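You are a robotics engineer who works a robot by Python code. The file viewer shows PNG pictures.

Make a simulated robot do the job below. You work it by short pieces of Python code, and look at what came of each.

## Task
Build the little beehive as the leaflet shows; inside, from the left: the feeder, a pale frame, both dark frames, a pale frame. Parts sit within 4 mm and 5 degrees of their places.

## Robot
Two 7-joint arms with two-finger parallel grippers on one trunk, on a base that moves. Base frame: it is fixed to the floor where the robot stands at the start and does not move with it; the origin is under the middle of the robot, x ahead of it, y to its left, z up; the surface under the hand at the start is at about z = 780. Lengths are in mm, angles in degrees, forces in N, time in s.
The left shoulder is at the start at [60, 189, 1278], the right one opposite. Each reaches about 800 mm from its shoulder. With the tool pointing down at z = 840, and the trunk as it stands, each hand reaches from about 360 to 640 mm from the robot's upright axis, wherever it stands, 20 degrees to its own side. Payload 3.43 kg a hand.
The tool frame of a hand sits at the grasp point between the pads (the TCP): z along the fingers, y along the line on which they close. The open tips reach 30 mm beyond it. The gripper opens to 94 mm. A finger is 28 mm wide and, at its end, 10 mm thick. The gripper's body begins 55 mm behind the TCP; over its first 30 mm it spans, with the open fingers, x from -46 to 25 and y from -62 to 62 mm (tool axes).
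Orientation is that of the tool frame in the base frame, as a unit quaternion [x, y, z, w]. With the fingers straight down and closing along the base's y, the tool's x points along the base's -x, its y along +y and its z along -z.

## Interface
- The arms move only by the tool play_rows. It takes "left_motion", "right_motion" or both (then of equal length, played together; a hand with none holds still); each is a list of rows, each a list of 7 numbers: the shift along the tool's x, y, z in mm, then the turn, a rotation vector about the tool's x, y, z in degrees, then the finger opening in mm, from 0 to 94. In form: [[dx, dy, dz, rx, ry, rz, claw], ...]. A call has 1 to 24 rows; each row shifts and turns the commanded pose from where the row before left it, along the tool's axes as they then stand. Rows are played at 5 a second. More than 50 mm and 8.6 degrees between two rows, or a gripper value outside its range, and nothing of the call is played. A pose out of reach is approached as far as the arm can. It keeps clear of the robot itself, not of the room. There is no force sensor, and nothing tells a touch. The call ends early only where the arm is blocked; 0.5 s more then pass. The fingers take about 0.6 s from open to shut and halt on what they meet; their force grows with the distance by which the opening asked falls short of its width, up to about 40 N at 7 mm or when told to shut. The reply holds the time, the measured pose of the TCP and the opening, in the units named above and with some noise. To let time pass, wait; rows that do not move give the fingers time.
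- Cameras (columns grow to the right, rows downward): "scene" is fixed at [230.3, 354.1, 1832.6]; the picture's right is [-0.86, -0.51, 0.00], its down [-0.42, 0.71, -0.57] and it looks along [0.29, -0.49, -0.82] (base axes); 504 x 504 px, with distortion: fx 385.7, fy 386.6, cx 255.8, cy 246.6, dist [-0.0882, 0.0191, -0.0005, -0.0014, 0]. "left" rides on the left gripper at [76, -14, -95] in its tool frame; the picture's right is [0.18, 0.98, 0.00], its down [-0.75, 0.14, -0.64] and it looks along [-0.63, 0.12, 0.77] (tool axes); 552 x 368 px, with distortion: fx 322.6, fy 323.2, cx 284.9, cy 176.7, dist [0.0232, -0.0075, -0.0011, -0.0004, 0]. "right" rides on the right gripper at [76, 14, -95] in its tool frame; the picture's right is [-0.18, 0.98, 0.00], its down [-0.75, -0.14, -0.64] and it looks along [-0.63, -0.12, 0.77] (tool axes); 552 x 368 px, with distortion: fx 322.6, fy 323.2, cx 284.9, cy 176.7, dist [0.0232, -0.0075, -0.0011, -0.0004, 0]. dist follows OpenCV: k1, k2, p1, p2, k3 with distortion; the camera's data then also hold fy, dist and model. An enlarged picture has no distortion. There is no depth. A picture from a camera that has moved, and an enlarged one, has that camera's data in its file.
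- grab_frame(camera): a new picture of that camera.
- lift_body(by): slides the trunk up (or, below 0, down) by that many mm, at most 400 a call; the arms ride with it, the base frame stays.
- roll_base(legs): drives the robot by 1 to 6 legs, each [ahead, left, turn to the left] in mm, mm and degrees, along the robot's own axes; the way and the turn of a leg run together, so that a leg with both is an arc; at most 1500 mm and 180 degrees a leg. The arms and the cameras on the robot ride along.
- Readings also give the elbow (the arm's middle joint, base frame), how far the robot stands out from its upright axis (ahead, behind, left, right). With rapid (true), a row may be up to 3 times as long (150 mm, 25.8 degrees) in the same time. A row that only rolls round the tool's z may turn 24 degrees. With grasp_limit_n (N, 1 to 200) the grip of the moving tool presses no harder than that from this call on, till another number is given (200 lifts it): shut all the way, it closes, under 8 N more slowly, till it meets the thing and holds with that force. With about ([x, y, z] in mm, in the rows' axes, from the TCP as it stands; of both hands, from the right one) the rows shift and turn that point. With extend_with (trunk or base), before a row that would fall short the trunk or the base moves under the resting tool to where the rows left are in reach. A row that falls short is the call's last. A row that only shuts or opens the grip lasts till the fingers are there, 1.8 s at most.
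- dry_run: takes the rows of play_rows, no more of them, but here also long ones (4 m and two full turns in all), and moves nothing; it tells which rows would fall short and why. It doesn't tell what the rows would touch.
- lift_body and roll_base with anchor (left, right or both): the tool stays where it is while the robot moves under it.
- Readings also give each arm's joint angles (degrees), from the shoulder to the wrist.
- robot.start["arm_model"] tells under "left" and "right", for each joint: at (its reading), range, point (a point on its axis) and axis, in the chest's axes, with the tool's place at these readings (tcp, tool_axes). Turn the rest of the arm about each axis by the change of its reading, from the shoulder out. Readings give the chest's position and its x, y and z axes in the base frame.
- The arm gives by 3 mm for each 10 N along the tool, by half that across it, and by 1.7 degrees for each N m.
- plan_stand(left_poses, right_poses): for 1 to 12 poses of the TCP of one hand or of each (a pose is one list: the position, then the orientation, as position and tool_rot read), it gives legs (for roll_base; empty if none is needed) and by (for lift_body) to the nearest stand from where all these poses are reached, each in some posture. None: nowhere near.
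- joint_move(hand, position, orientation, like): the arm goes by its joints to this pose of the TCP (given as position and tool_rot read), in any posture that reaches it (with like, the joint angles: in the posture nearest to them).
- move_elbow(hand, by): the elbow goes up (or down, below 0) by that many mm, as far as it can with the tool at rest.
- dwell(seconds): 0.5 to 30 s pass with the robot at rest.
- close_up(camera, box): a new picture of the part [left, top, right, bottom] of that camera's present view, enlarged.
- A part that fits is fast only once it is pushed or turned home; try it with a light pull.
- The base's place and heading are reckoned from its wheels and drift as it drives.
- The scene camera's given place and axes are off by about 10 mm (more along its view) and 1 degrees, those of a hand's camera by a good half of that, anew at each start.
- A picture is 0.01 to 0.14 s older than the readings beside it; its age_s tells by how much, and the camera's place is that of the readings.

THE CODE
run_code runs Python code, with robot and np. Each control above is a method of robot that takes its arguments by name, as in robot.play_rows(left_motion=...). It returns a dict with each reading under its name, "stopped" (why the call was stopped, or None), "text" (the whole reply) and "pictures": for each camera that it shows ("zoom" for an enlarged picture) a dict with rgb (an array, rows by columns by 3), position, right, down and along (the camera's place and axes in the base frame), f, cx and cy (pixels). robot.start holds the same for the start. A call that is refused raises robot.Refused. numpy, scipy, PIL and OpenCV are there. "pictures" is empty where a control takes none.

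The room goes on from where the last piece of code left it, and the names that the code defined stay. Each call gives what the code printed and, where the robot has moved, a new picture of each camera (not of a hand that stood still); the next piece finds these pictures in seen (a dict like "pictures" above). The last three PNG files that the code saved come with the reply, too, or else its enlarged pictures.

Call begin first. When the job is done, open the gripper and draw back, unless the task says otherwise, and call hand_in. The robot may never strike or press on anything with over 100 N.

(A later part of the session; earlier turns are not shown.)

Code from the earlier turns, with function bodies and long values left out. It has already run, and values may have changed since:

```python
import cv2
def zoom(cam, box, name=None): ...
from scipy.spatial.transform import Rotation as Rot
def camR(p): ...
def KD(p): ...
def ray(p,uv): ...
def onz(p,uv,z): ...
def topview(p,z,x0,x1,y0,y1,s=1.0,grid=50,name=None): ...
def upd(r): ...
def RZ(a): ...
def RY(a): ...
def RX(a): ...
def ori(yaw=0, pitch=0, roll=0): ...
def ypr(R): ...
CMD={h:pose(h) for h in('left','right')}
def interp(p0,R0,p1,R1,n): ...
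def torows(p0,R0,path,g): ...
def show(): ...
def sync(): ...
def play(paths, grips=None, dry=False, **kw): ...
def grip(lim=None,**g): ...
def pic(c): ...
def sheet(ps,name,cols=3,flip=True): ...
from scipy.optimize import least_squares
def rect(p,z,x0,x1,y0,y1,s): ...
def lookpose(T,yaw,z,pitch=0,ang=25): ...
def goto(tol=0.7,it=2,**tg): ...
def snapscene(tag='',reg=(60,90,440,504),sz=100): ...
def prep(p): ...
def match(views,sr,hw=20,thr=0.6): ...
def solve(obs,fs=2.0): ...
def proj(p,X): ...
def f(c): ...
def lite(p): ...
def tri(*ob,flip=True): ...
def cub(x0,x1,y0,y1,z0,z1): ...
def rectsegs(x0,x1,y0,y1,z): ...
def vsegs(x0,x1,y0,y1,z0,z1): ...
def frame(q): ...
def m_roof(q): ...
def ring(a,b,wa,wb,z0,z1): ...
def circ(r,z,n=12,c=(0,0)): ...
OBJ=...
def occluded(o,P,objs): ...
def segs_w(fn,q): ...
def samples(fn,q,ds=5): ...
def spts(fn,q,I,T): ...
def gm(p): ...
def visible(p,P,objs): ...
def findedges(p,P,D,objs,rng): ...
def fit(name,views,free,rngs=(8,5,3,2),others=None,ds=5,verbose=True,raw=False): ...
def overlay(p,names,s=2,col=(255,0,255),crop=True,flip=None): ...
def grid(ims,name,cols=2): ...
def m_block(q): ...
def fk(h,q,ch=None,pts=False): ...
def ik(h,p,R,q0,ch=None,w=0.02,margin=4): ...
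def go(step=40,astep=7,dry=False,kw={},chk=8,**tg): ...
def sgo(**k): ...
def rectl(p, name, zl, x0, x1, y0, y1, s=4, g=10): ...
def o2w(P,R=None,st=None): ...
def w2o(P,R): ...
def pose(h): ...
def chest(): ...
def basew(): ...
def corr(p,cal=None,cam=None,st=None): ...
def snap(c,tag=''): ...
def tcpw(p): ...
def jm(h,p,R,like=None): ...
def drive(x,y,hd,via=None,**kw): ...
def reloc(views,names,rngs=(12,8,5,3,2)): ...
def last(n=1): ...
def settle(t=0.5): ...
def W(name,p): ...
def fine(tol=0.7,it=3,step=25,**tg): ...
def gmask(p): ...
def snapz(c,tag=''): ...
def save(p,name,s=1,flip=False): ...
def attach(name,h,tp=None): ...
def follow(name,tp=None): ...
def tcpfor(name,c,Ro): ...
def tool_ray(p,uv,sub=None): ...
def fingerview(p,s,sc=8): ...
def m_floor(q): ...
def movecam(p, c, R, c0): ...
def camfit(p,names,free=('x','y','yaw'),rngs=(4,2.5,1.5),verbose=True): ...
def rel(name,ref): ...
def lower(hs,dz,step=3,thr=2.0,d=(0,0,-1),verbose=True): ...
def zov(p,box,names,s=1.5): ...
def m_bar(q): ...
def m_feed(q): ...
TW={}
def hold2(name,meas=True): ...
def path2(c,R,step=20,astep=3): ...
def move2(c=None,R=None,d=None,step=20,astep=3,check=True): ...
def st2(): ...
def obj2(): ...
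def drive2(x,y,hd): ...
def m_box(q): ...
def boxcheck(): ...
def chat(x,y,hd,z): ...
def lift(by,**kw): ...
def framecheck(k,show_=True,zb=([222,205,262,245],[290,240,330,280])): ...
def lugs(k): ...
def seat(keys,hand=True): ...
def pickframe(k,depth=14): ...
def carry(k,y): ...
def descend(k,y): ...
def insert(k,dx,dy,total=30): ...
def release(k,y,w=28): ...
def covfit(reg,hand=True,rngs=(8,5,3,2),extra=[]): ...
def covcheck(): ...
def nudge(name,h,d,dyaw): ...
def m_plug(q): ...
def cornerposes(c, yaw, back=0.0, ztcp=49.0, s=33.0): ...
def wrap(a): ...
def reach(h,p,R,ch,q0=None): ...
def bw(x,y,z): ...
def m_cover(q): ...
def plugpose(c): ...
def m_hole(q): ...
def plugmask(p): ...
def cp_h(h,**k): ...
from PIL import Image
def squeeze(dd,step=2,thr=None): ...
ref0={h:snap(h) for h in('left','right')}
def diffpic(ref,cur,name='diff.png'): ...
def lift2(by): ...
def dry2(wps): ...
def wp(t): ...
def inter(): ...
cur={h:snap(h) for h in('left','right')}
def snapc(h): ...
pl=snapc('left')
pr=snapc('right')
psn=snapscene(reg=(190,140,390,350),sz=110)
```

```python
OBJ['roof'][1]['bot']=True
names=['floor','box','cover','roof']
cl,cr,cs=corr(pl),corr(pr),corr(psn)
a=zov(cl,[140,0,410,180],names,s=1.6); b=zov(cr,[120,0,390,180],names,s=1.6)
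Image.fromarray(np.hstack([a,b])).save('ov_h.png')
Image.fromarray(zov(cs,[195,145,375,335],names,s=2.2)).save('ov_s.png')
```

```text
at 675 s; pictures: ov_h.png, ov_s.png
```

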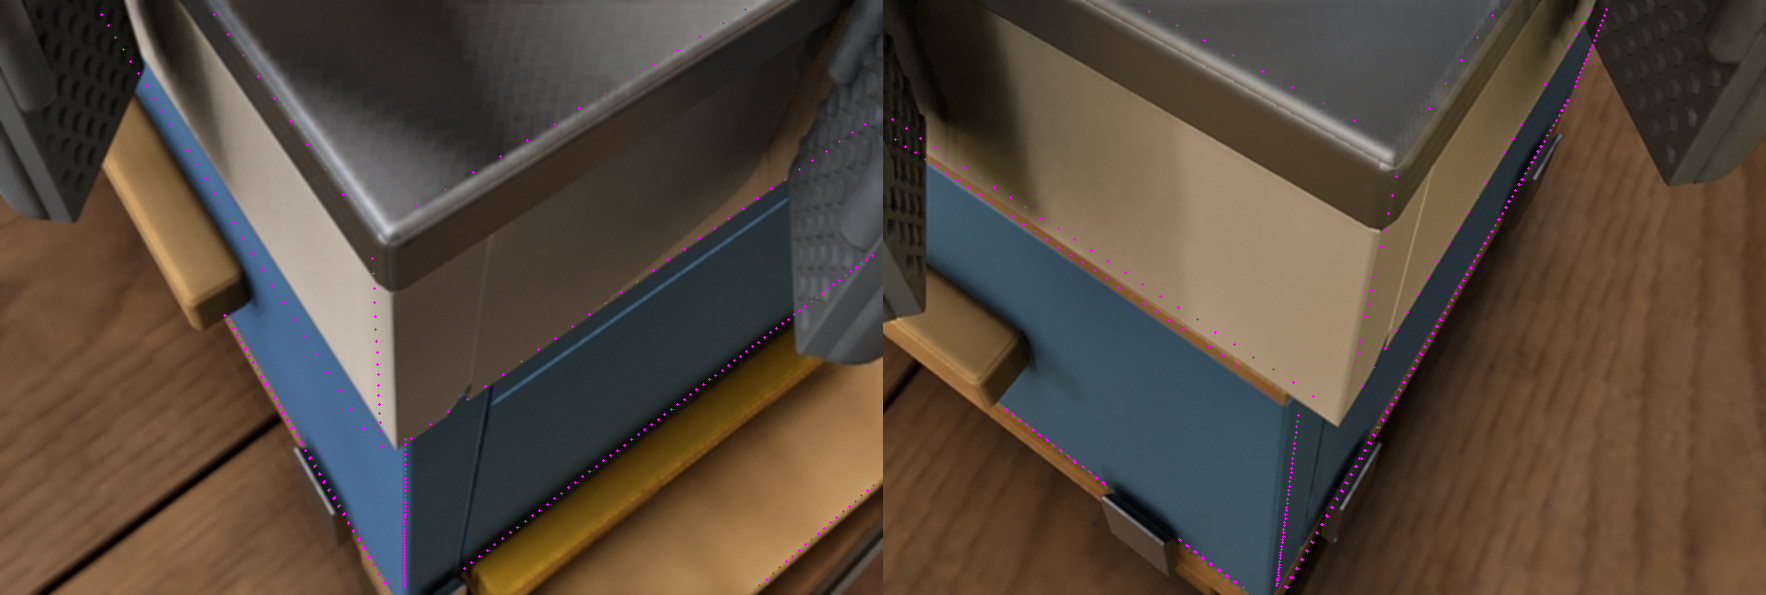

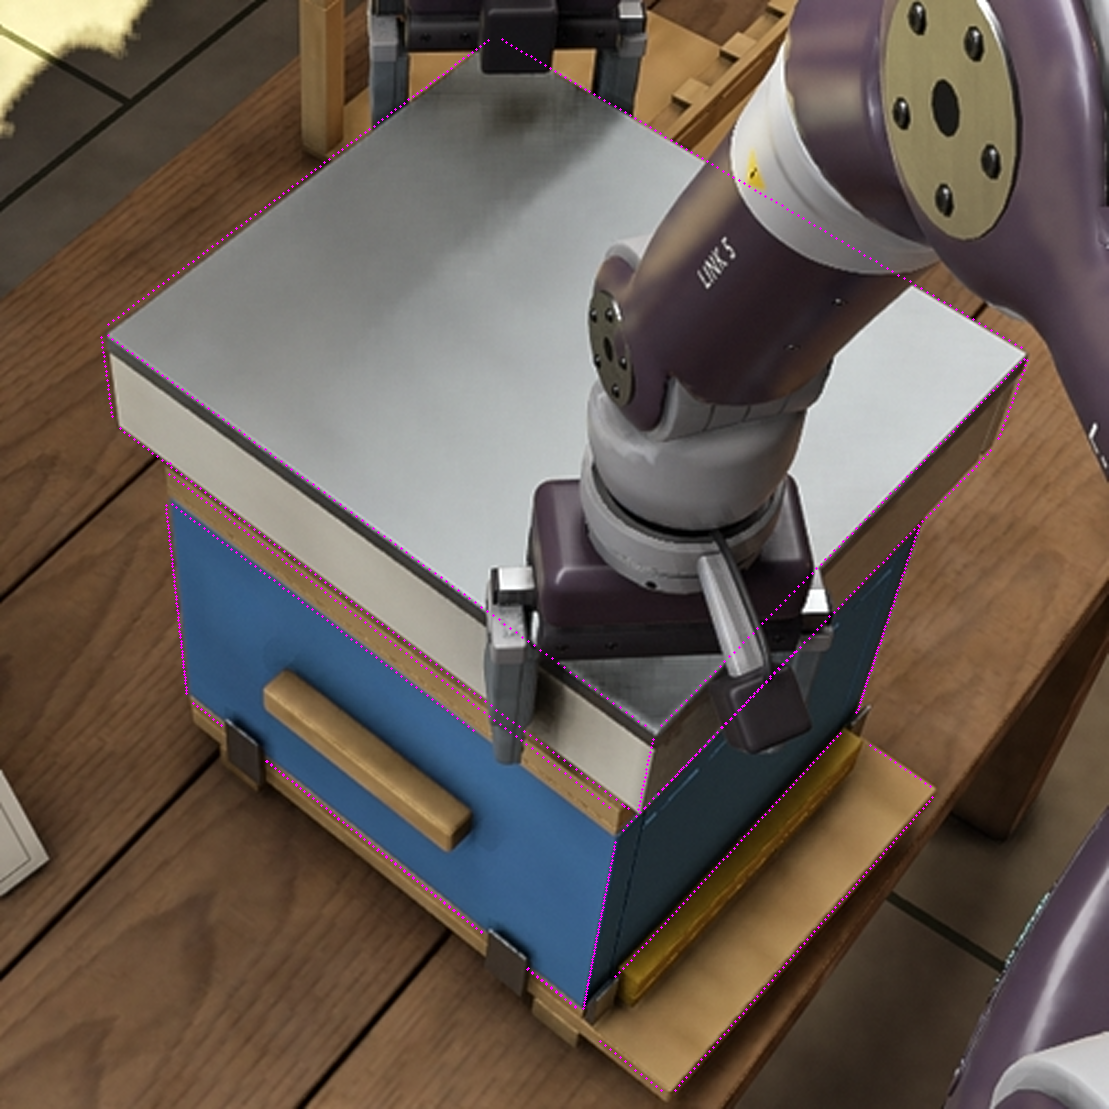

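```python
cs2=camfit(cs,['floor','box','cover'],free=('x','y','yaw'))
cl2=camfit(cl,['floor','box','cover'],free=('x','y'))
cr2=camfit(cr,['floor','box','cover'],free=('x','y'))
q0=dict(OBJ['roof'][1])
for vs,fr in (([cs2],['x','y','z','yaw','rx','ry']),([cl2,cr2],['x','y','z','yaw','rx','ry']),([cs2,cl2,cr2],['x','y','z','yaw','rx','ry'])):
    OBJ['roof']=(OBJ['roof'][0],dict(q0)); fit('roof',vs,fr,rngs=(5,3,2,1.5),ds=2.5)
a=zov(cl2,[140,0,410,180],names,s=1.6); b=zov(cr2,[120,0,390,180],names,s=1.6)
Image.fromarray(np.hstack([a,b])).save('ov_h.png')
Image.fromarray(zov(cs2,[195,145,375,335],names,s=2.2)).save('ov_s.png')
```

```text
camfit scene [-0.64  2.14  0.  ]
camfit left [ 1.62 -1.74  0.  ]
camfit right [-1.13  0.6   0.  ]
roof {'x': 504.9, 'y': -269.5, 'z': 1041.9, 'yaw': 170.0, 'L': 300.0, 'W': 259.5, 'h': 61.3, 'ry': 0.5, 'rx': 0.9, 'bot': 1.0}
   [(616, 0.2)]
roof {'x': 502.0, 'y': -266.3, 'z': 1049.5, 'yaw': 169.7, 'L': 300.0, 'W': 259.5, 'h': 61.3, 'ry': -0.3, 'rx': -0.3, 'bot': 1.0}
   [(75, 0.2), (107, 0.2)]
roof {'x': 504.4, 'y': -268.2, 'z': 1043.5, 'yaw': 170.0, 'L': 300.0, 'W': 259.5, 'h': 61.3, 'ry': 0.5, 'rx': 0.9, 'bot': 1.0}
   [(614, 0.3), (75, 0.5), (102, 0.5)]
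at 675 s; pictures: ov_h.png, ov_s.png
```

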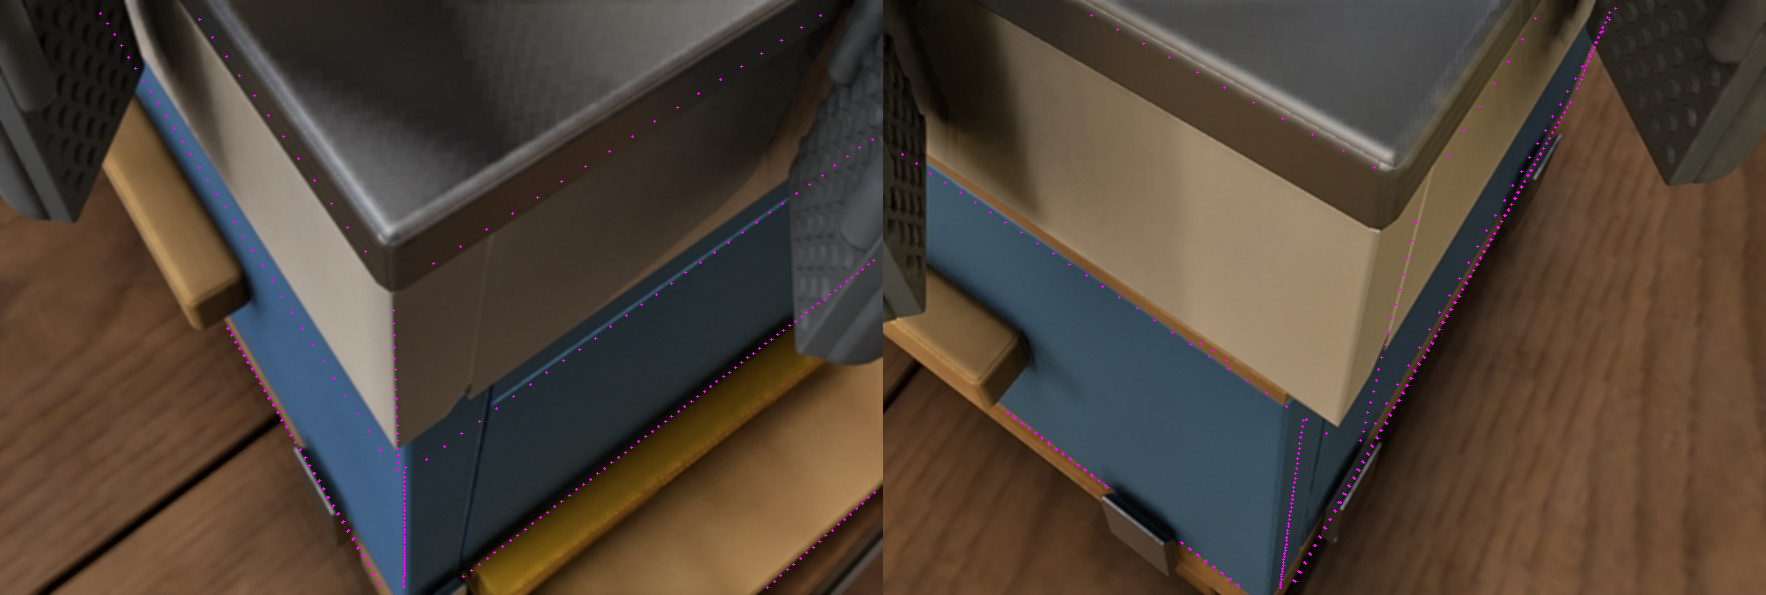

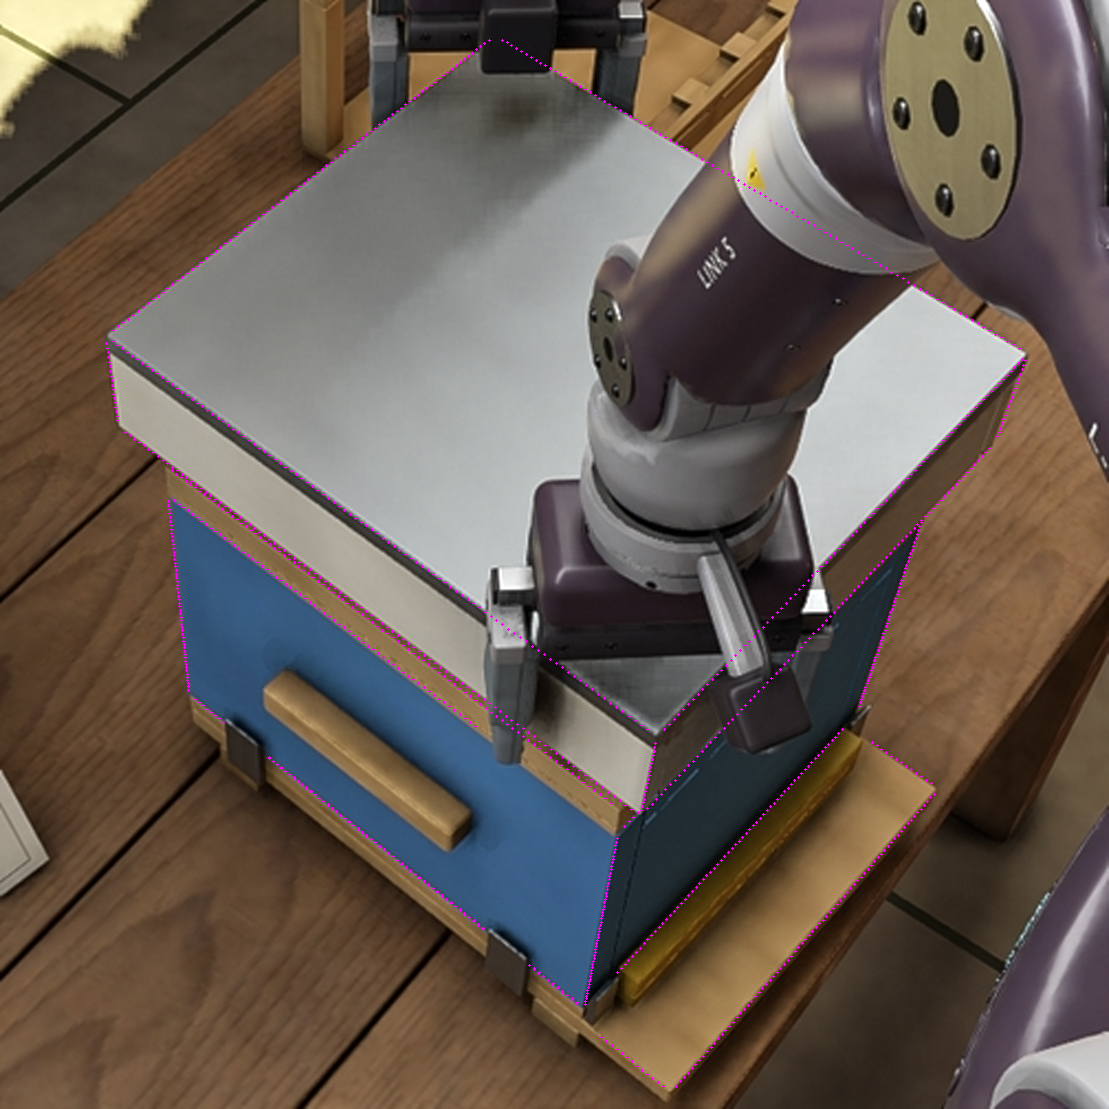

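```python
def m_roof2(q):
    a,b,h=q['L']/2,q['W']/2,q['h']
    return [cub(-a,a,-b,b,0,h)],rectsegs(-a,a,-b,b,q['hc'])+rectsegs(-a,a,-b,b,0)+vsegs(-a,a,-b,b,0,q['hc'])+(rectsegs(-a,a,-b,b,h) if q.get('top') else [])
OBJ['roof']=(m_roof2,dict(q0,x=502.5,y=-266.3,hc=50.,top=0))
fit('roof',[cl2,cr2],['x','y','z','yaw','rx','ry','hc'],rngs=(4,3,2,1.5),ds=1.5)
fit('roof',[cl2,cr2],['x','y','z','yaw','rx','ry','hc','L','W'],rngs=(2,1.5,1),ds=1.5)
a=zov(cl2,[140,0,410,180],names,s=1.6); b=zov(cr2,[120,0,390,180],names,s=1.6)
Image.fromarray(np.hstack([a,b])).save('ov_h.png')
qh=dict(OBJ['roof'][1])
OBJ['roof'][1]['top']=1
fit('roof',[cs2],['x','y','yaw','rx','ry','L','W','h'],rngs=(3,2,1.5),ds=2.5)
Image.fromarray(zov(cs2,[195,145,375,335],names,s=2.2)).save('ov_s.png')
```

```text
roof {'x': 502.1, 'y': -268.1, 'z': 1052.9, 'yaw': 169.7, 'L': 300.0, 'W': 259.5, 'h': 61.3, 'ry': -0.8, 'rx': 0.9, 'bot': 1.0, 'hc': 47.6, 'top': 0.0}
   [(159, 0.2), (167, 0.2)]
roof {'x': 503.0, 'y': -267.0, 'z': 1040.2, 'yaw': 169.3, 'L': 296.8, 'W': 251.5, 'h': 61.3, 'ry': -0.9, 'rx': 0.9, 'bot': 1.0, 'hc': 51.9, 'top': 0.0}
   [(167, 0.2), (178, 0.2)]
roof {'x': 501.3, 'y': -267.3, 'z': 1040.2, 'yaw': 169.6, 'L': 294.0, 'W': 253.2, 'h': 61.5, 'ry': -0.2, 'rx': 1.4, 'bot': 1.0, 'hc': 51.9, 'top': 1.0}
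   [(617, 0.1)]
at 675 s; pictures: ov_h.png, ov_s.png
```

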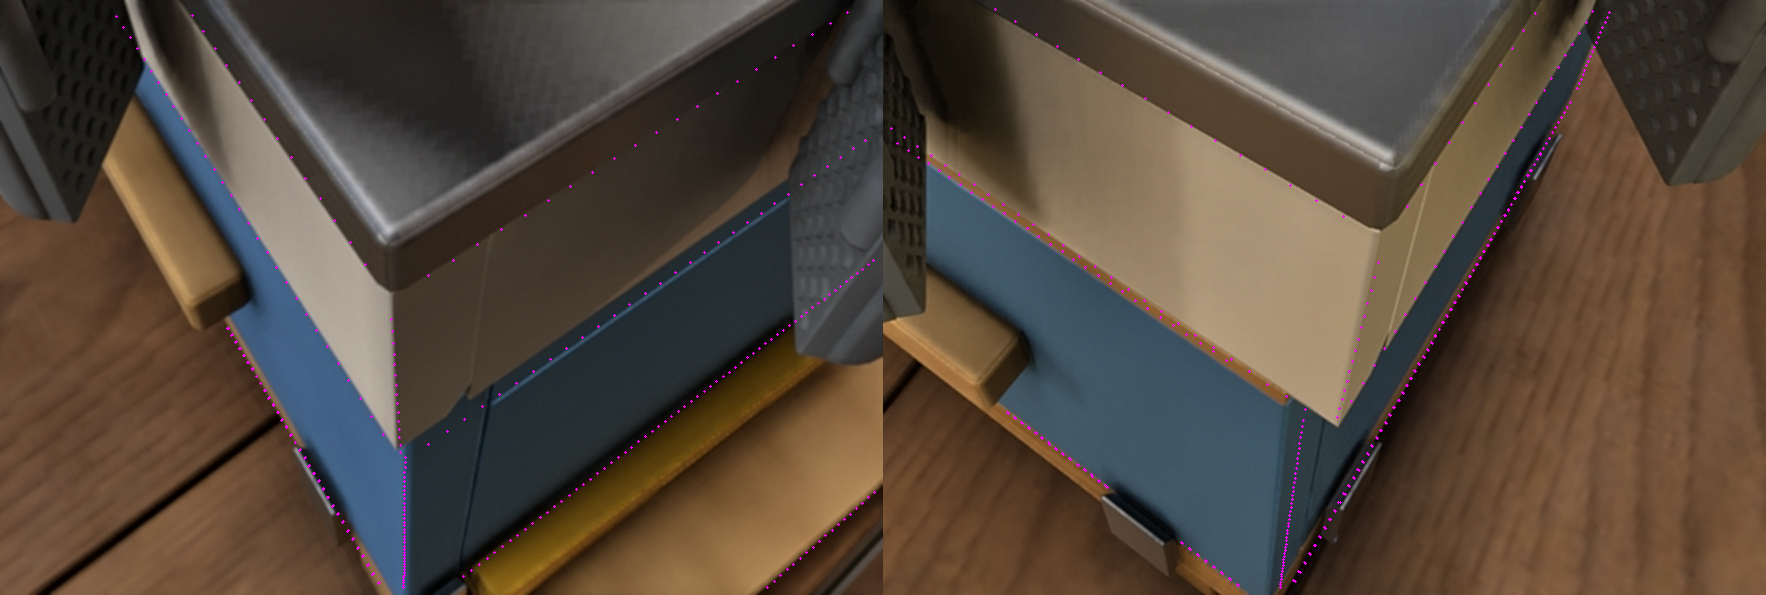

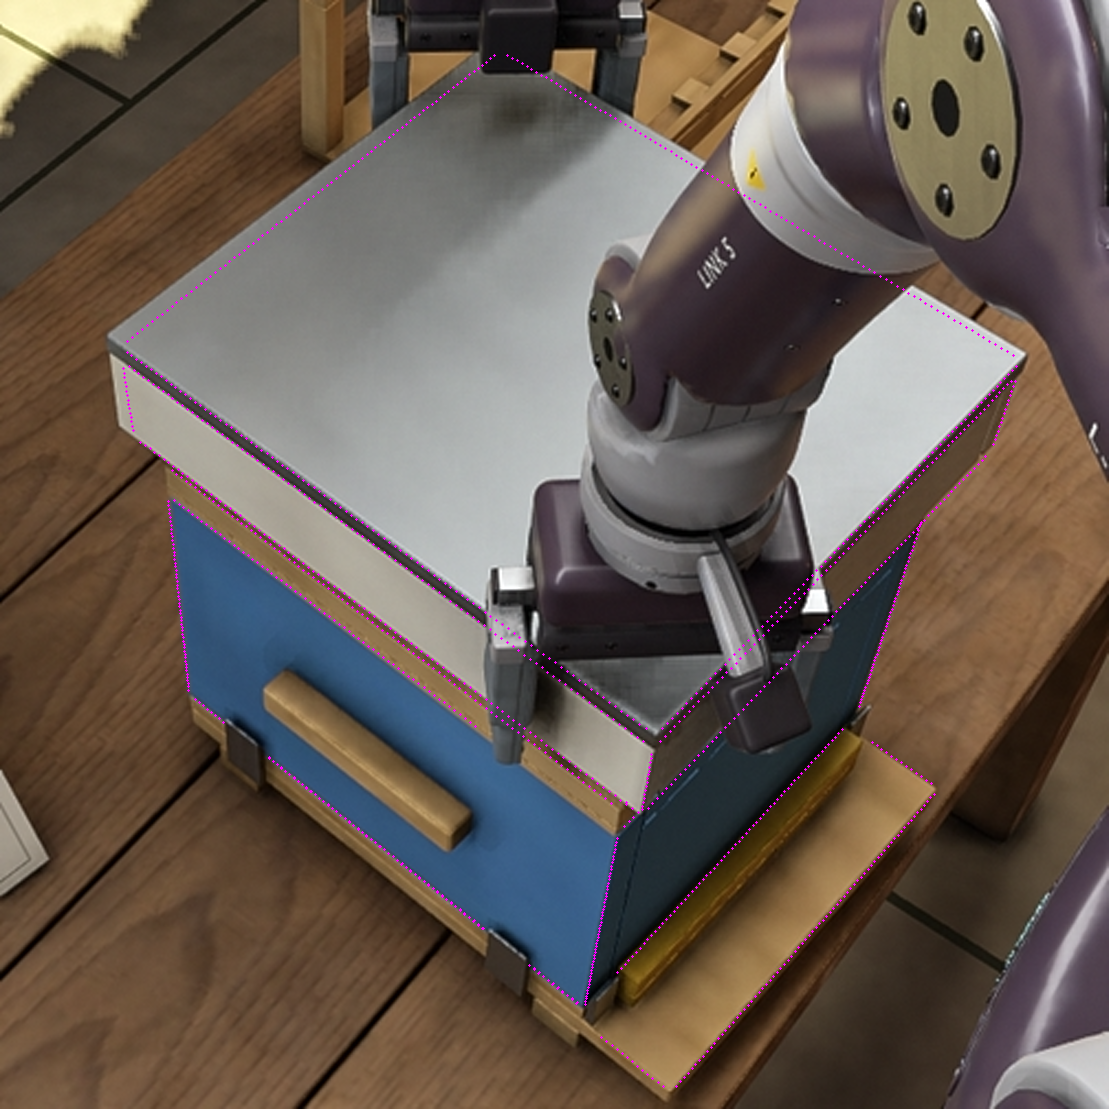

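```python
zl=zoom('left',[215,0,365,100]); zr=zoom('right',[190,0,340,100])
zl2=zoom('left',[215,50,365,150]); zr2=zoom('right',[170,60,320,160])
def up(z,g=1.0):
    im=np.clip(255*(z['rgb']/255.)**0.7*g,0,255).astype(np.uint8); return cv2.resize(im,None,fx=1.5,fy=1.5,interpolation=cv2.INTER_CUBIC)
Image.fromarray(np.vstack([up(zl),up(zl2)])).save('zl.png'); Image.fromarray(np.vstack([up(zr),up(zr2)])).save('zr.png')
print(zl['rgb'].shape, zl['f'],zl['cx'],zl['cy'], zl['along'], pl['along'])
```

```text
(372, 552, 3) 1190.8 257.0 649.7 [ 0.44 -0.45 -0.77] [ 0.44 -0.45 -0.77]
at 675 s; pictures: zl.png, zr.png
```

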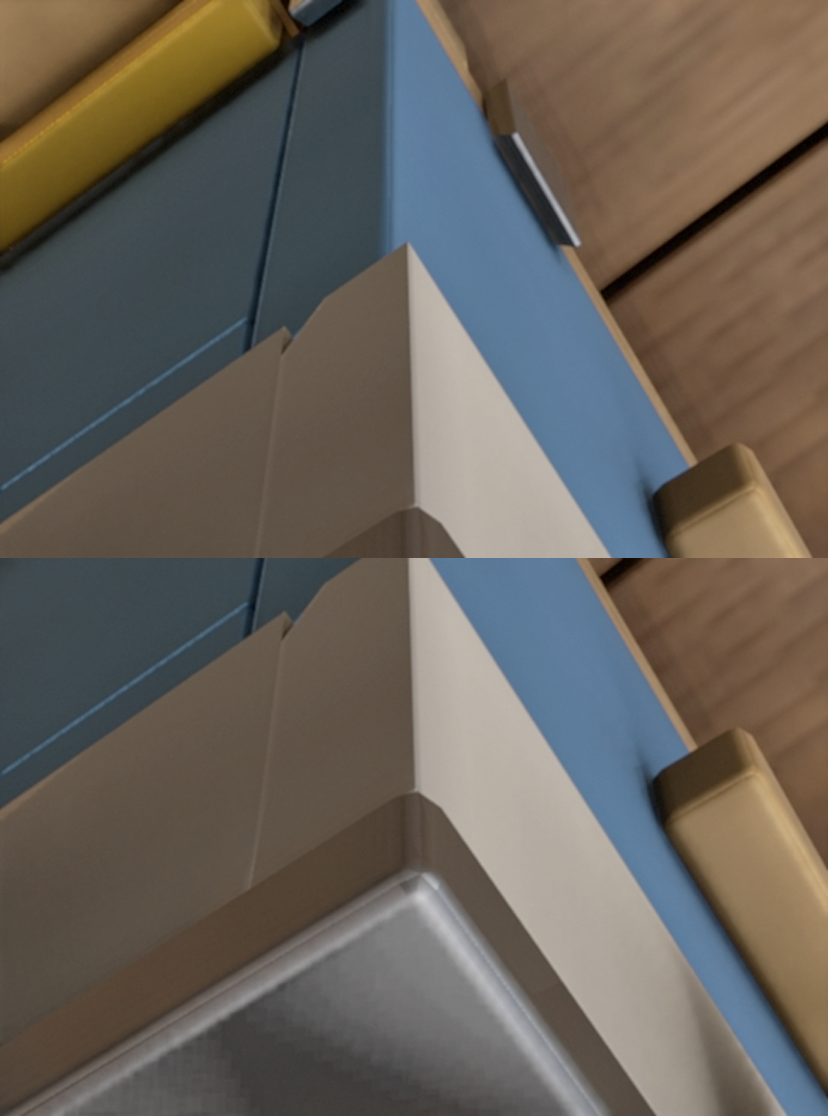

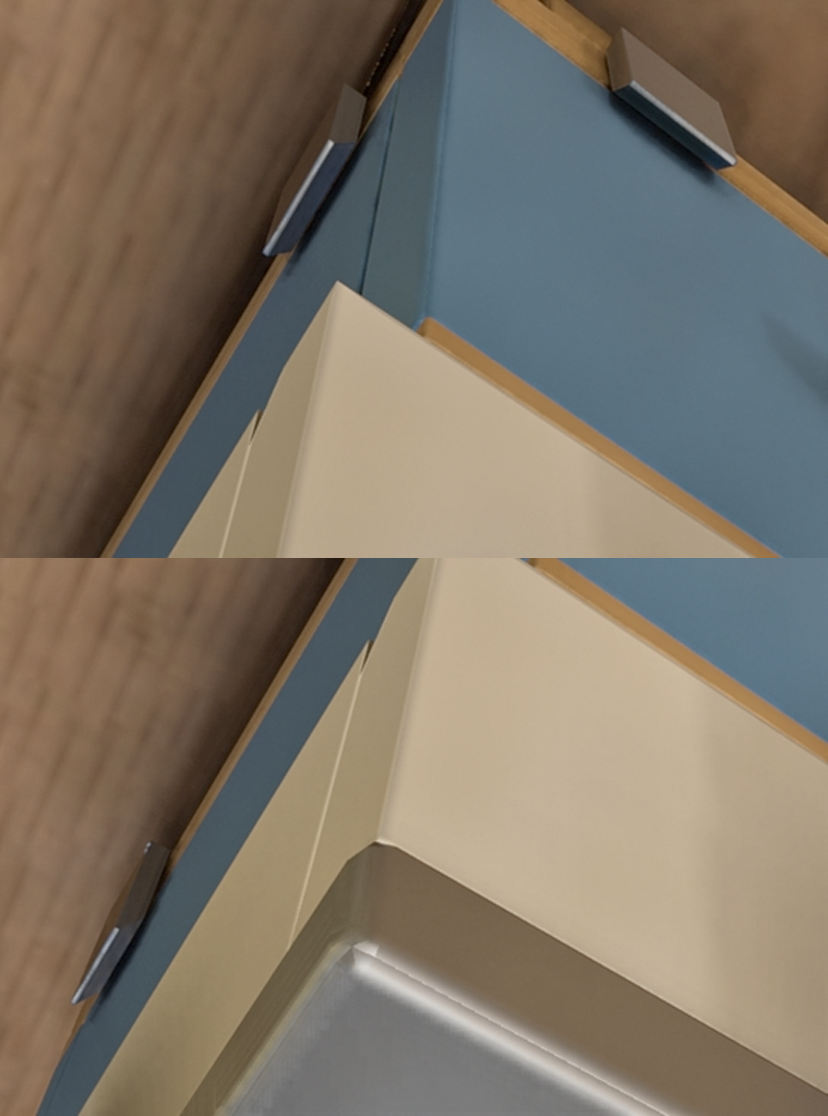

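```python
def zc(z,p):
    z=dict(z); z.update({k:p[k] for k in('position','right','down','along')}); z['cam']=None; z.pop('z',None); return z
def U(u,v,dv=0): return np.array([(u+0.5)/1.5-0.5,(v-dv+0.5)/1.5-0.5])
# (camera, zoom, pixel, object, line end A, line end B) in object frames; box frame yaw -10.1, roof frame yaw ~170
obs=[]
a,b=135,115
for uv in((392,5),(388,245)): obs.append(('left',zl,U(*uv),'box',[-a,b,0],[-a,b,170]))
for uv in((418,3),(480,105),(566,253),(690,465)): obs.append(('left',zl,U(*uv),'box',[-a,b,0],[a,b,0]))
for uv in((5,263),(150,155),(290,48)): obs.append(('left',zl,U(*uv),'box',[-a,b,0],[-a,-b,0]))
for uv in((3,520),): obs.append(('left',zl,U(*uv),'box',[-a,b,170],[-a,-b,170]))
for uv in((456,3),(427,312)): obs.append(('right',zr,U(*uv),'box',[a,-b,0],[a,-b,170]))
for uv in((430,318),(780,555)): obs.append(('right',zr,U(*uv),'box',[a,-b,170],[-a,-b,170]))
for uv in((497,2),(826,255)): obs.append(('right',zr,U(*uv),'box',[a,-b,0],[-a,-b,0]))
for uv in((442,2),(283,257),(112,555)): obs.append(('right',zr,U(*uv),'box',[a,-b,0],[a,b,0]))
A_,B_=150,129.75
for uv in((408,243),(609,555)): obs.append(('left',zl,U(*uv),'roof',[A_,-B_,0],[-A_,-B_,0]))
for uv in((408,243),(326,296)): obs.append(('left',zl,U(*uv),'roof',[A_,-B_,0],[A_,B_,0]))
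for uv in((408,243),(414,500)): obs.append(('left',zl,U(*uv),'roof',[A_,-B_,0],[A_,-B_,50]))
for uv in((338,282),(756,555)): obs.append(('right',zr,U(*uv),'roof',[-A_,B_,0],[A_,B_,0]))
for uv in((338,282),(280,375)): obs.append(('right',zr,U(*uv),'roof',[-A_,B_,0],[-A_,-B_,0]))
for uv in((338,282),(279,555)): obs.append(('right',zr,U(*uv),'roof',[-A_,B_,0],[-A_,B_,50]))
for uv in((445,810),(645,1113)): obs.append(('left',zl2,U(*uv,558),'roofc',[A_,-B_,0],[-A_,-B_,0]))
for uv in((400,795),(5,1042)): obs.append(('left',zl2,U(*uv,558),'roofc',[A_,-B_,0],[A_,B_,0]))
for uv in((400,847),(826,1097)): obs.append(('right',zr2,U(*uv,558),'roofc',[-A_,B_,0],[A_,B_,0]))
for uv in((348,860),(183,1113)): obs.append(('right',zr2,U(*uv,558),'roofc',[-A_,B_,0],[-A_,-B_,0]))
cams={'left':cl,'right':cr}
def solve(obs,cams,z0,x0=(503,-266)):
    cb,Rb=frame(OBJ['box'][1])
    def f(x,pr=False):
        c=x[:3]; R=Rot.from_euler('ZYX',x[3:6],degrees=True); hc,dL,dW=x[6:9]; res=[]
        for h,z,uv,o,A,B in obs:
            d=x[9:15] if h=='left' else x[15:21]; p=cams[h]; Rc=Rot.from_rotvec(d[3:],degrees=True)
            pos=p['position']+d[:3]
            ray=Rc.apply(p['along']+p['right']*(uv[0]-z['cx'])/z['f']+p['down']*(uv[1]-z['cy'])/z['f'])
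            A=np.array(A,float);B=np.array(B,float)
            if o=='box': A,B=Rb.apply(A)+cb,Rb.apply(B)+cb
            else:
                k=np.array([1+dL/300,1+dW/260,1]); e=[0,0,hc if o=='roofc' else 0]; A,B=R.apply(A*k+e)+c,R.apply(B*k+e)+c
            n=np.cross(ray,B-A); n/=np.linalg.norm(n); res.append(n@(A-pos)/(0.6 if o=='box' else 0.3))
        if pr: print(np.round(res,1))
        return np.r_[res,(x[2]-z0)/2,(hc-51)/3,dL/1.5,dW/1.5,x[9:12]/1.5,x[12:15]/0.4,x[15:18]/1.5,x[18:21]/0.4]
    s=least_squares(f,np.r_[x0,z0,169.8,0,0,51,0,0,np.zeros(12)],loss='soft_l1')
    f(s.x,True); print('roof',s.x[:9].round(2)); print('camL',s.x[9:15].round(2),'camR',s.x[15:].round(2))
    print('sd',np.sqrt(np.diag(np.linalg.inv(s.jac.T@s.jac)))[:6].round(2))
    print('in box frame',Rb.inv().apply(s.x[:3]-cb).round(1)); return s.x
xs=solve(obs,cams,1047.5)
```

```text
[-0.9  0.2  0.   0.5  0.2 -0.1  0.1  0.5  0.3 -2.   0.3  0.9  0.4  0.3 -0.2 -0.5  0.4 -1.7 -0.2 -0.1  0.1  0.6 -0.2  0.2 -0.6 -0.8  0.8  0.3  0.2  0.   0.9
  1.3 -0.6  0.3 -0.3 -0.1 -0.3 -0.9 -0.4]
roof [ 504.71 -267.15 1048.21  169.89   -0.12    0.85   48.29   -0.41   -0.71]
camL [ 1.44  0.28  0.5  -0.08  0.34  0.29] camR [ 2.28  0.9   0.26  0.01 -0.08  0.46]
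sd [0.66 0.54 1.82 0.24 0.28 0.29]
in box frame [  0.6  -2.2 223.3]
at 675 s; pictures: none, as the robot has not moved
```

```python
OBJ['roof']=(m_roof,dict(q0)); obj2(); 
c_m,R_m=frame(OBJ['roof'][1])
c_t=np.array([503.7,-266.9,1048.0]); R_t=Rot.from_euler('ZYX',[169.8,-0.3,0.85],degrees=True)
DEL=(R_m.inv().apply(c_t-c_m),R_m.inv()*R_t)
def est():
    obj2(); c,R=frame(OBJ['roof'][1]); c=c+R.apply(DEL[0]); R=R*DEL[1]; e=R.as_euler('ZYX',degrees=True)
    OBJ['roof'][1].update(x=c[0],y=c[1],z=c[2],yaw=e[0],ry=e[1],rx=e[2]); print('   est',c.round(1),e.round(2),'inter',round(inter(),1)); return c,R
TGT=np.array([504.3,-264.7]); RT=RZ(169.7)
def servo(dz,gain=0.7,rg=0.7,step=4):
    c,R=est_(); d=np.r_[(TGT-c[:2])*gain,dz]; dR=Rot.from_rotvec((RT*R.inv()).as_rotvec()*rg)
    move2(c=TW['c']+d,R=dR*TW['R'],step=step,astep=0.5,check=False); return est()
def est_():
    obj2(); c,R=frame(OBJ['roof'][1]); return c+R.apply(DEL[0]),R*DEL[1]
est()
servo(-8,1,1); servo(-8); servo(-6); settle(0.5); est()
```

```text
est [ 503.7 -266.9 1048. ] [169.8   -0.3    0.85] inter 11.7
cmd [ 505.1 -262.7 1044.7] ('l', array([-3.9,  3. , -4.7]), array([0.4, 0.6, 0.5]), 94.1) ('r', array([ 4.7, -5.4, -2.1]), array([ 0.1, -0.4, -0. ]), 94.3) dist 332.8
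   est [ 506.1 -265.4 1039.7] [170.04   0.35   0.17] inter 11.9
cmd [ 503.9 -262.2 1036.7] ('l', array([-5.3,  2.9, -3.7]), array([0.5, 0.7, 0.5]), 94.1) ('r', array([ 3.6, -6.9, -1.8]), array([ 0. , -0.6, -0.2]), 94.3) dist 334.0
   est [ 503.6 -265.6 1032.3] [169.7    0.03  -0.02] inter 13.2
cmd [ 504.4 -261.6 1030.7] ('l', array([-3.6,  3.1, -4. ]), array([0.6, 0.8, 0.5]), 94.1) ('r', array([ 4.9, -5.8, -0.8]), array([-0.1, -0.5, -0. ]), 94.3) dist 333.1
   est [ 505.6 -264.5 1026.6] [169.75   0.14   0.17] inter 12.3
   est [ 505.4 -264.4 1026.9] [169.78   0.19   0.14] inter 12.3
at 678 s; pictures: scene, right, left
```

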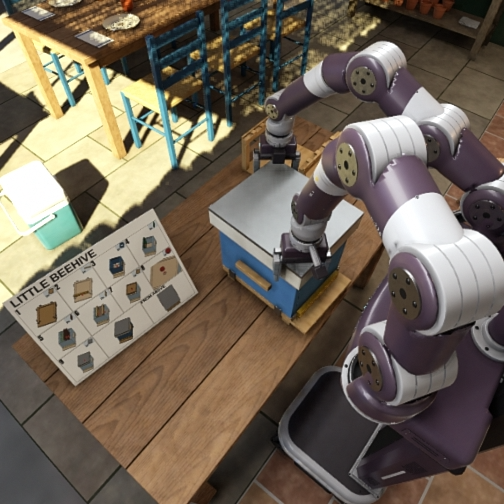

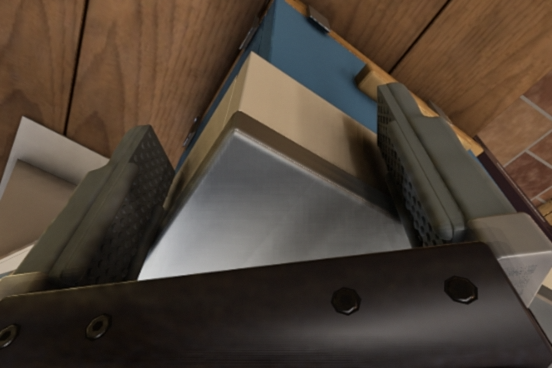

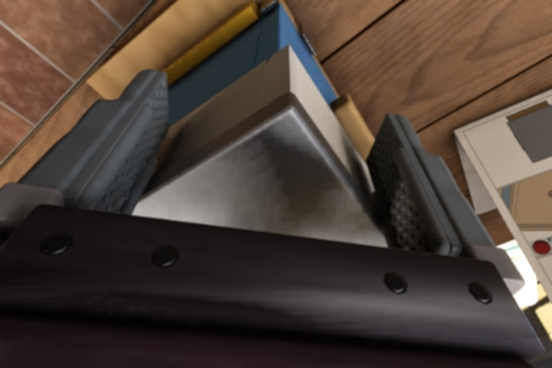

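```python
def scenecheck(save_=True):
    est(); qe=dict(OBJ['roof'][1])
    psn=snapscene(reg=(190,140,390,350),sz=110); cs2=camfit(corr(psn),['floor','box'],free=('x','y','yaw'))
    fit('roof',[cs2],['x','y','z','yaw','rx','ry'],rngs=(4,3,2,1.5),ds=2.5)
    OBJ['roof']=(m_roof,dict(qe)); fit('roof',[cs2],['x','y','yaw','rx','ry'],rngs=(4,3,2,1.5),ds=2.5)
    OBJ['roof']=(m_roof,dict(qe))
    if save_:
        Image.fromarray(zov(cs2,[195,145,375,335],names,s=2.2)).save('ov_s.png')
        pl=corr(snap('left')); pr=corr(snap('right'))
        a=zov(pl,[190,0,370,120],names,s=1.6); b=zov(pr,[170,0,350,120],names,s=1.6)
        Image.fromarray(np.hstack([a,b])).save('ov_h.png')
scenecheck()
```

```text
est [ 505.4 -264.4 1026.9] [169.78   0.19   0.14] inter 12.3
camfit scene [-1.01  2.1   0.  ]
roof {'x': 505.5, 'y': -266.2, 'z': 1020.1, 'yaw': 169.9, 'L': 300.0, 'W': 259.5, 'h': 61.3, 'ry': 0.6, 'rx': -0.1, 'bot': 1.0}
   [(617, 0.2)]
roof {'x': 502.3, 'y': -263.0, 'z': 1026.9, 'yaw': 169.4, 'L': 300.0, 'W': 259.5, 'h': 61.3, 'ry': -0.4, 'rx': 0.5, 'bot': 1.0}
   [(563, 0.1)]
at 678 s; pictures: ov_s.png, ov_h.png
```

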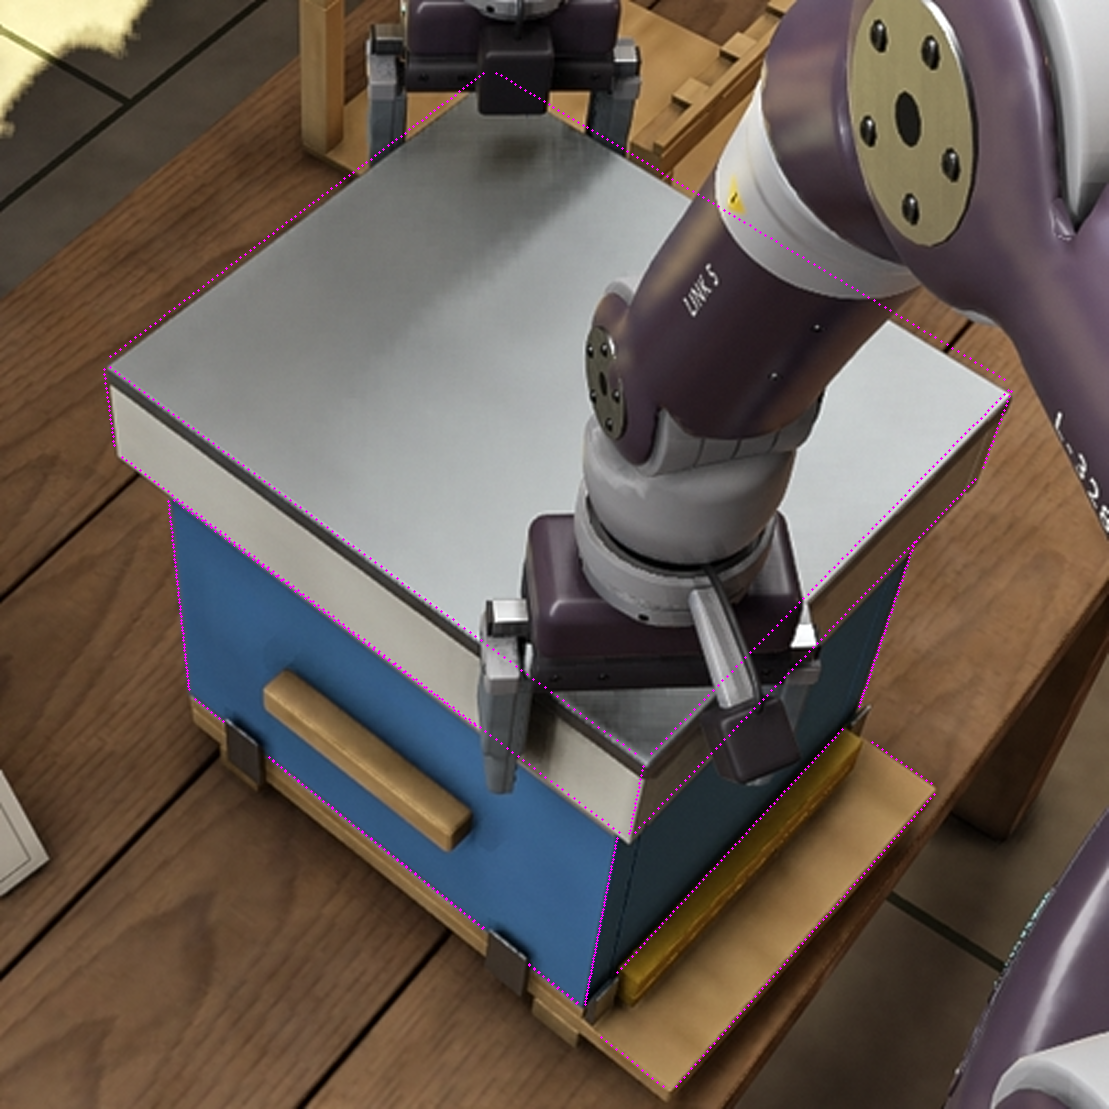

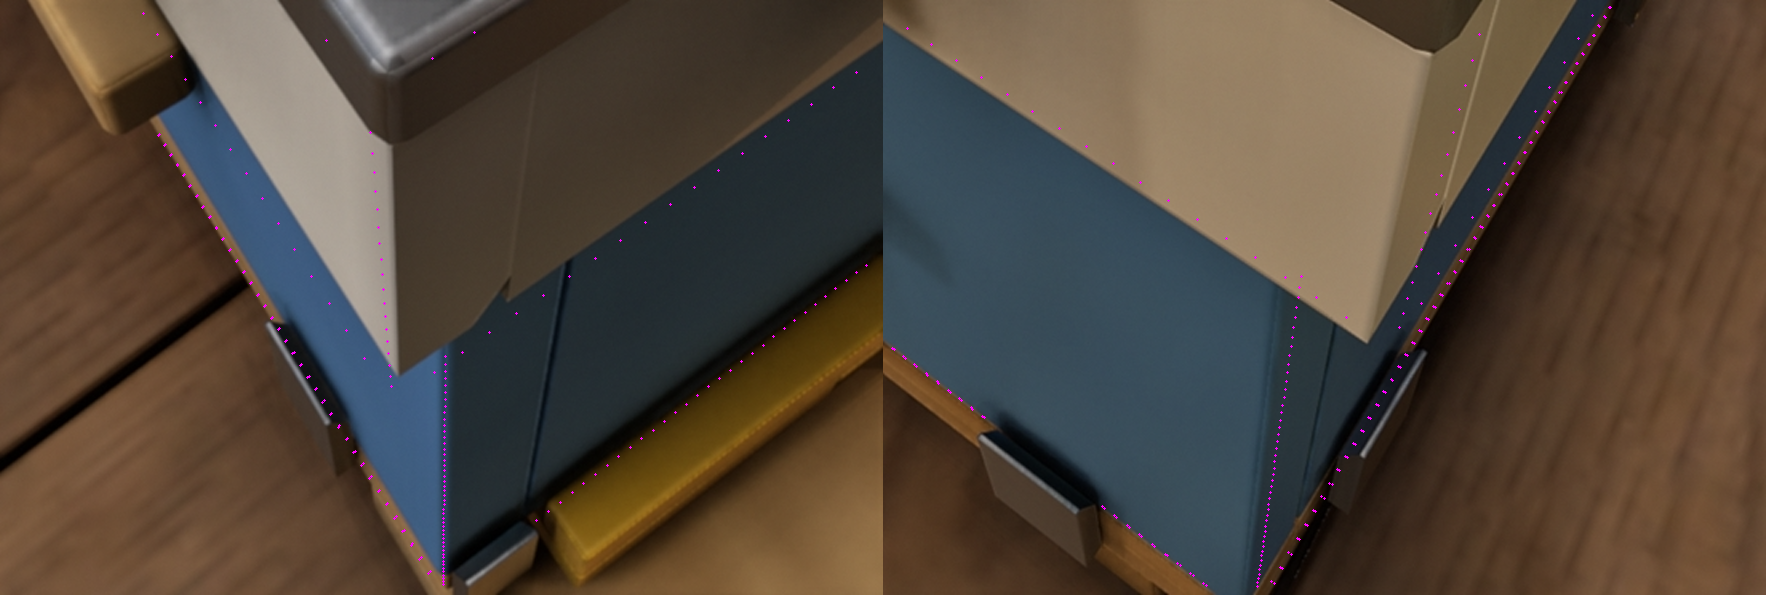

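```python
pl=corr(snap('left')); pr=corr(snap('right'))
zl=zoom('left',[205,0,355,100]); zr=zoom('right',[190,0,340,100])
Image.fromarray(np.vstack([up(zl),up(zr)])).save('zl.png')
```

```text
at 678 s; pictures: zl.png
```

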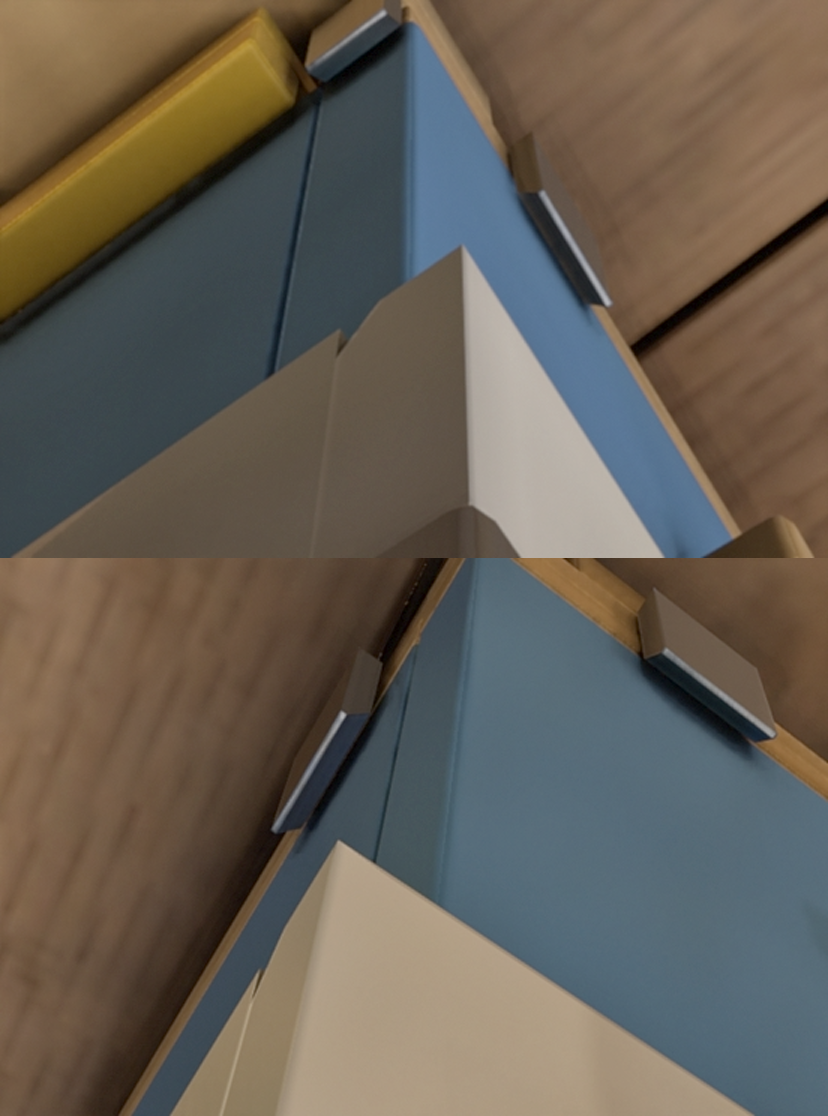

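```python
obs=[]
a,b=135,115
for uv in((411,25),(410,275)): obs.append(('left',zl,U(*uv),'box',[-a,b,0],[-a,b,170]))
for uv in((413,20),(505,163),(596,313),(728,536)): obs.append(('left',zl,U(*uv),'box',[-a,b,0],[a,b,0]))
for uv in((5,335),(160,216),(308,99),(408,22)): obs.append(('left',zl,U(*uv),'box',[-a,b,0],[-a,-b,0]))
for uv in((476,561),(443,900)): obs.append(('right',zr,U(*uv,558),'box',[a,-b,0],[a,-b,170]))
for uv in((515,560),(637,653),(826,799)): obs.append(('right',zr,U(*uv,558),'box',[a,-b,0],[-a,-b,0]))
for uv in((464,560),(300,833),(134,1113)): obs.append(('right',zr,U(*uv,558),'box',[a,-b,0],[a,b,0]))
for uv in((463,246),(662,555)): obs.append(('left',zl,U(*uv),'roof',[A_,-B_,0],[-A_,-B_,0]))
for uv in((463,246),(381,299)): obs.append(('left',zl,U(*uv),'roof',[A_,-B_,0],[A_,B_,0]))
for uv in((463,246),(469,500)): obs.append(('left',zl,U(*uv),'roof',[A_,-B_,0],[A_,-B_,50]))
for uv in((339,841),(737,1113)): obs.append(('right',zr,U(*uv,558),'roof',[-A_,B_,0],[A_,B_,0]))
for uv in((339,841),(282,933)): obs.append(('right',zr,U(*uv,558),'roof',[-A_,B_,0],[-A_,-B_,0]))
for uv in((339,841),(280,1113)): obs.append(('right',zr,U(*uv,558),'roof',[-A_,B_,0],[-A_,B_,50]))
xs=solve(obs,{'left':pl,'right':pr},1026.5)
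```

```text
[-0.4  0.1  0.1  0.9  0.4 -1.4  0.4  0.5 -0.2 -0.3 -0.1  1.3  0.1  0.1 -0.2  0.  -0.3  0.  -0.1 -0.2  0.4 -0.5  0.2 -0.   0.6 -0.9 -0.1 -0.2  0.1  0.1]
roof [ 505.23 -264.63 1027.05  169.73    0.41   -0.51   51.      0.17   -0.76]
camL [-0.43  0.59 -0.16  0.19  0.28  0.06] camR [ 2.15  0.13 -0.18  0.03 -0.09  0.29]
sd [0.72 1.02 1.81 0.28 0.71 0.74]
in box frame [  0.6   0.4 202.2]
at 678 s; pictures: none, as the robot has not moved
```

```python
def down(n,dz=-4,thr=-0.8):
    for k in range(n):
        c,R=servo(dz,gain=0.3,rg=0.2,step=4)
        lag=c[2]-TW['c'][2]; print('      lag',round(lag,1))
        if lag>thr: print('touch'); break
down(6)
```

```text
cmd [ 504.1 -261.6 1026.7] ('l', array([-5. ,  2.7, -2.6]), array([0.6, 0.7, 0.5]), 94.1) ('r', array([ 4.1, -5.5, -0.4]), array([-0.1, -0.6, -0. ]), 94.3) dist 333.0
   est [ 504.1 -264.5 1023.5] [169.88   0.02  -0.  ] inter 12.1
      lag -3.2
cmd [ 504.1 -261.7 1022.7] ('l', array([-4.5,  3.3, -4.3]), array([0.5, 0.8, 0.4]), 94.1) ('r', array([ 2.4, -6.2, -0.4]), array([-0.1, -0.6, -0.2]), 94.3) dist 332.6
   est [ 503.7 -264.8 1018.7] [169.41   0.19   0.22] inter 11.7
      lag -4.0
cmd [ 504.3 -261.7 1018.7] ('l', array([-5.7,  4.4, -2.5]), array([0.4, 0.8, 0.5]), 94.1) ('r', array([ 4.1, -4.5, -1. ]), array([-0. , -0.4,  0. ]), 94.3) dist 333.9
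   est [ 503.9 -263.1 1015.3] [169.93  -0.22  -0.01] inter 13.1
      lag -3.4
cmd [ 504.4 -262.1 1014.7] ('l', array([-4.2,  3.5, -2.5]), array([0.7, 0.8, 0.3]), 94.1) ('r', array([ 3. , -5.4, -0.2]), array([ 0.1, -0.6, -0.2]), 94.3) dist 332.3
   est [ 504.3 -264.5 1011.7] [169.54   0.04  -0.06] inter 11.4
      lag -3.0
cmd [ 504.4 -262.2 1010.7] ('l', array([-3.3,  3.3, -3.6]), array([0.5, 0.8, 0.3]), 94.1) ('r', array([ 4.7, -5.4, -0.6]), array([ 0.1, -0.6, -0.2]), 94.3) dist 332.7
   est [ 505.7 -264.8 1006.9] [169.71   0.11   0.04] inter 11.8
      lag -3.8
cmd [ 504.  -262.2 1006.7] ('l', array([-2.7,  2.3, -4.3]), array([0.6, 0.6, 0.5]), 94.1) ('r', array([ 4.1, -5.2, -2.1]), array([ 0.1, -0.6, -0. ]), 94.3) dist 330.9
   est [ 505.3 -265.  1001.9] [169.68   0.04  -0.12] inter 10.0
      lag -4.8
at 683 s; pictures: scene, right, left
```

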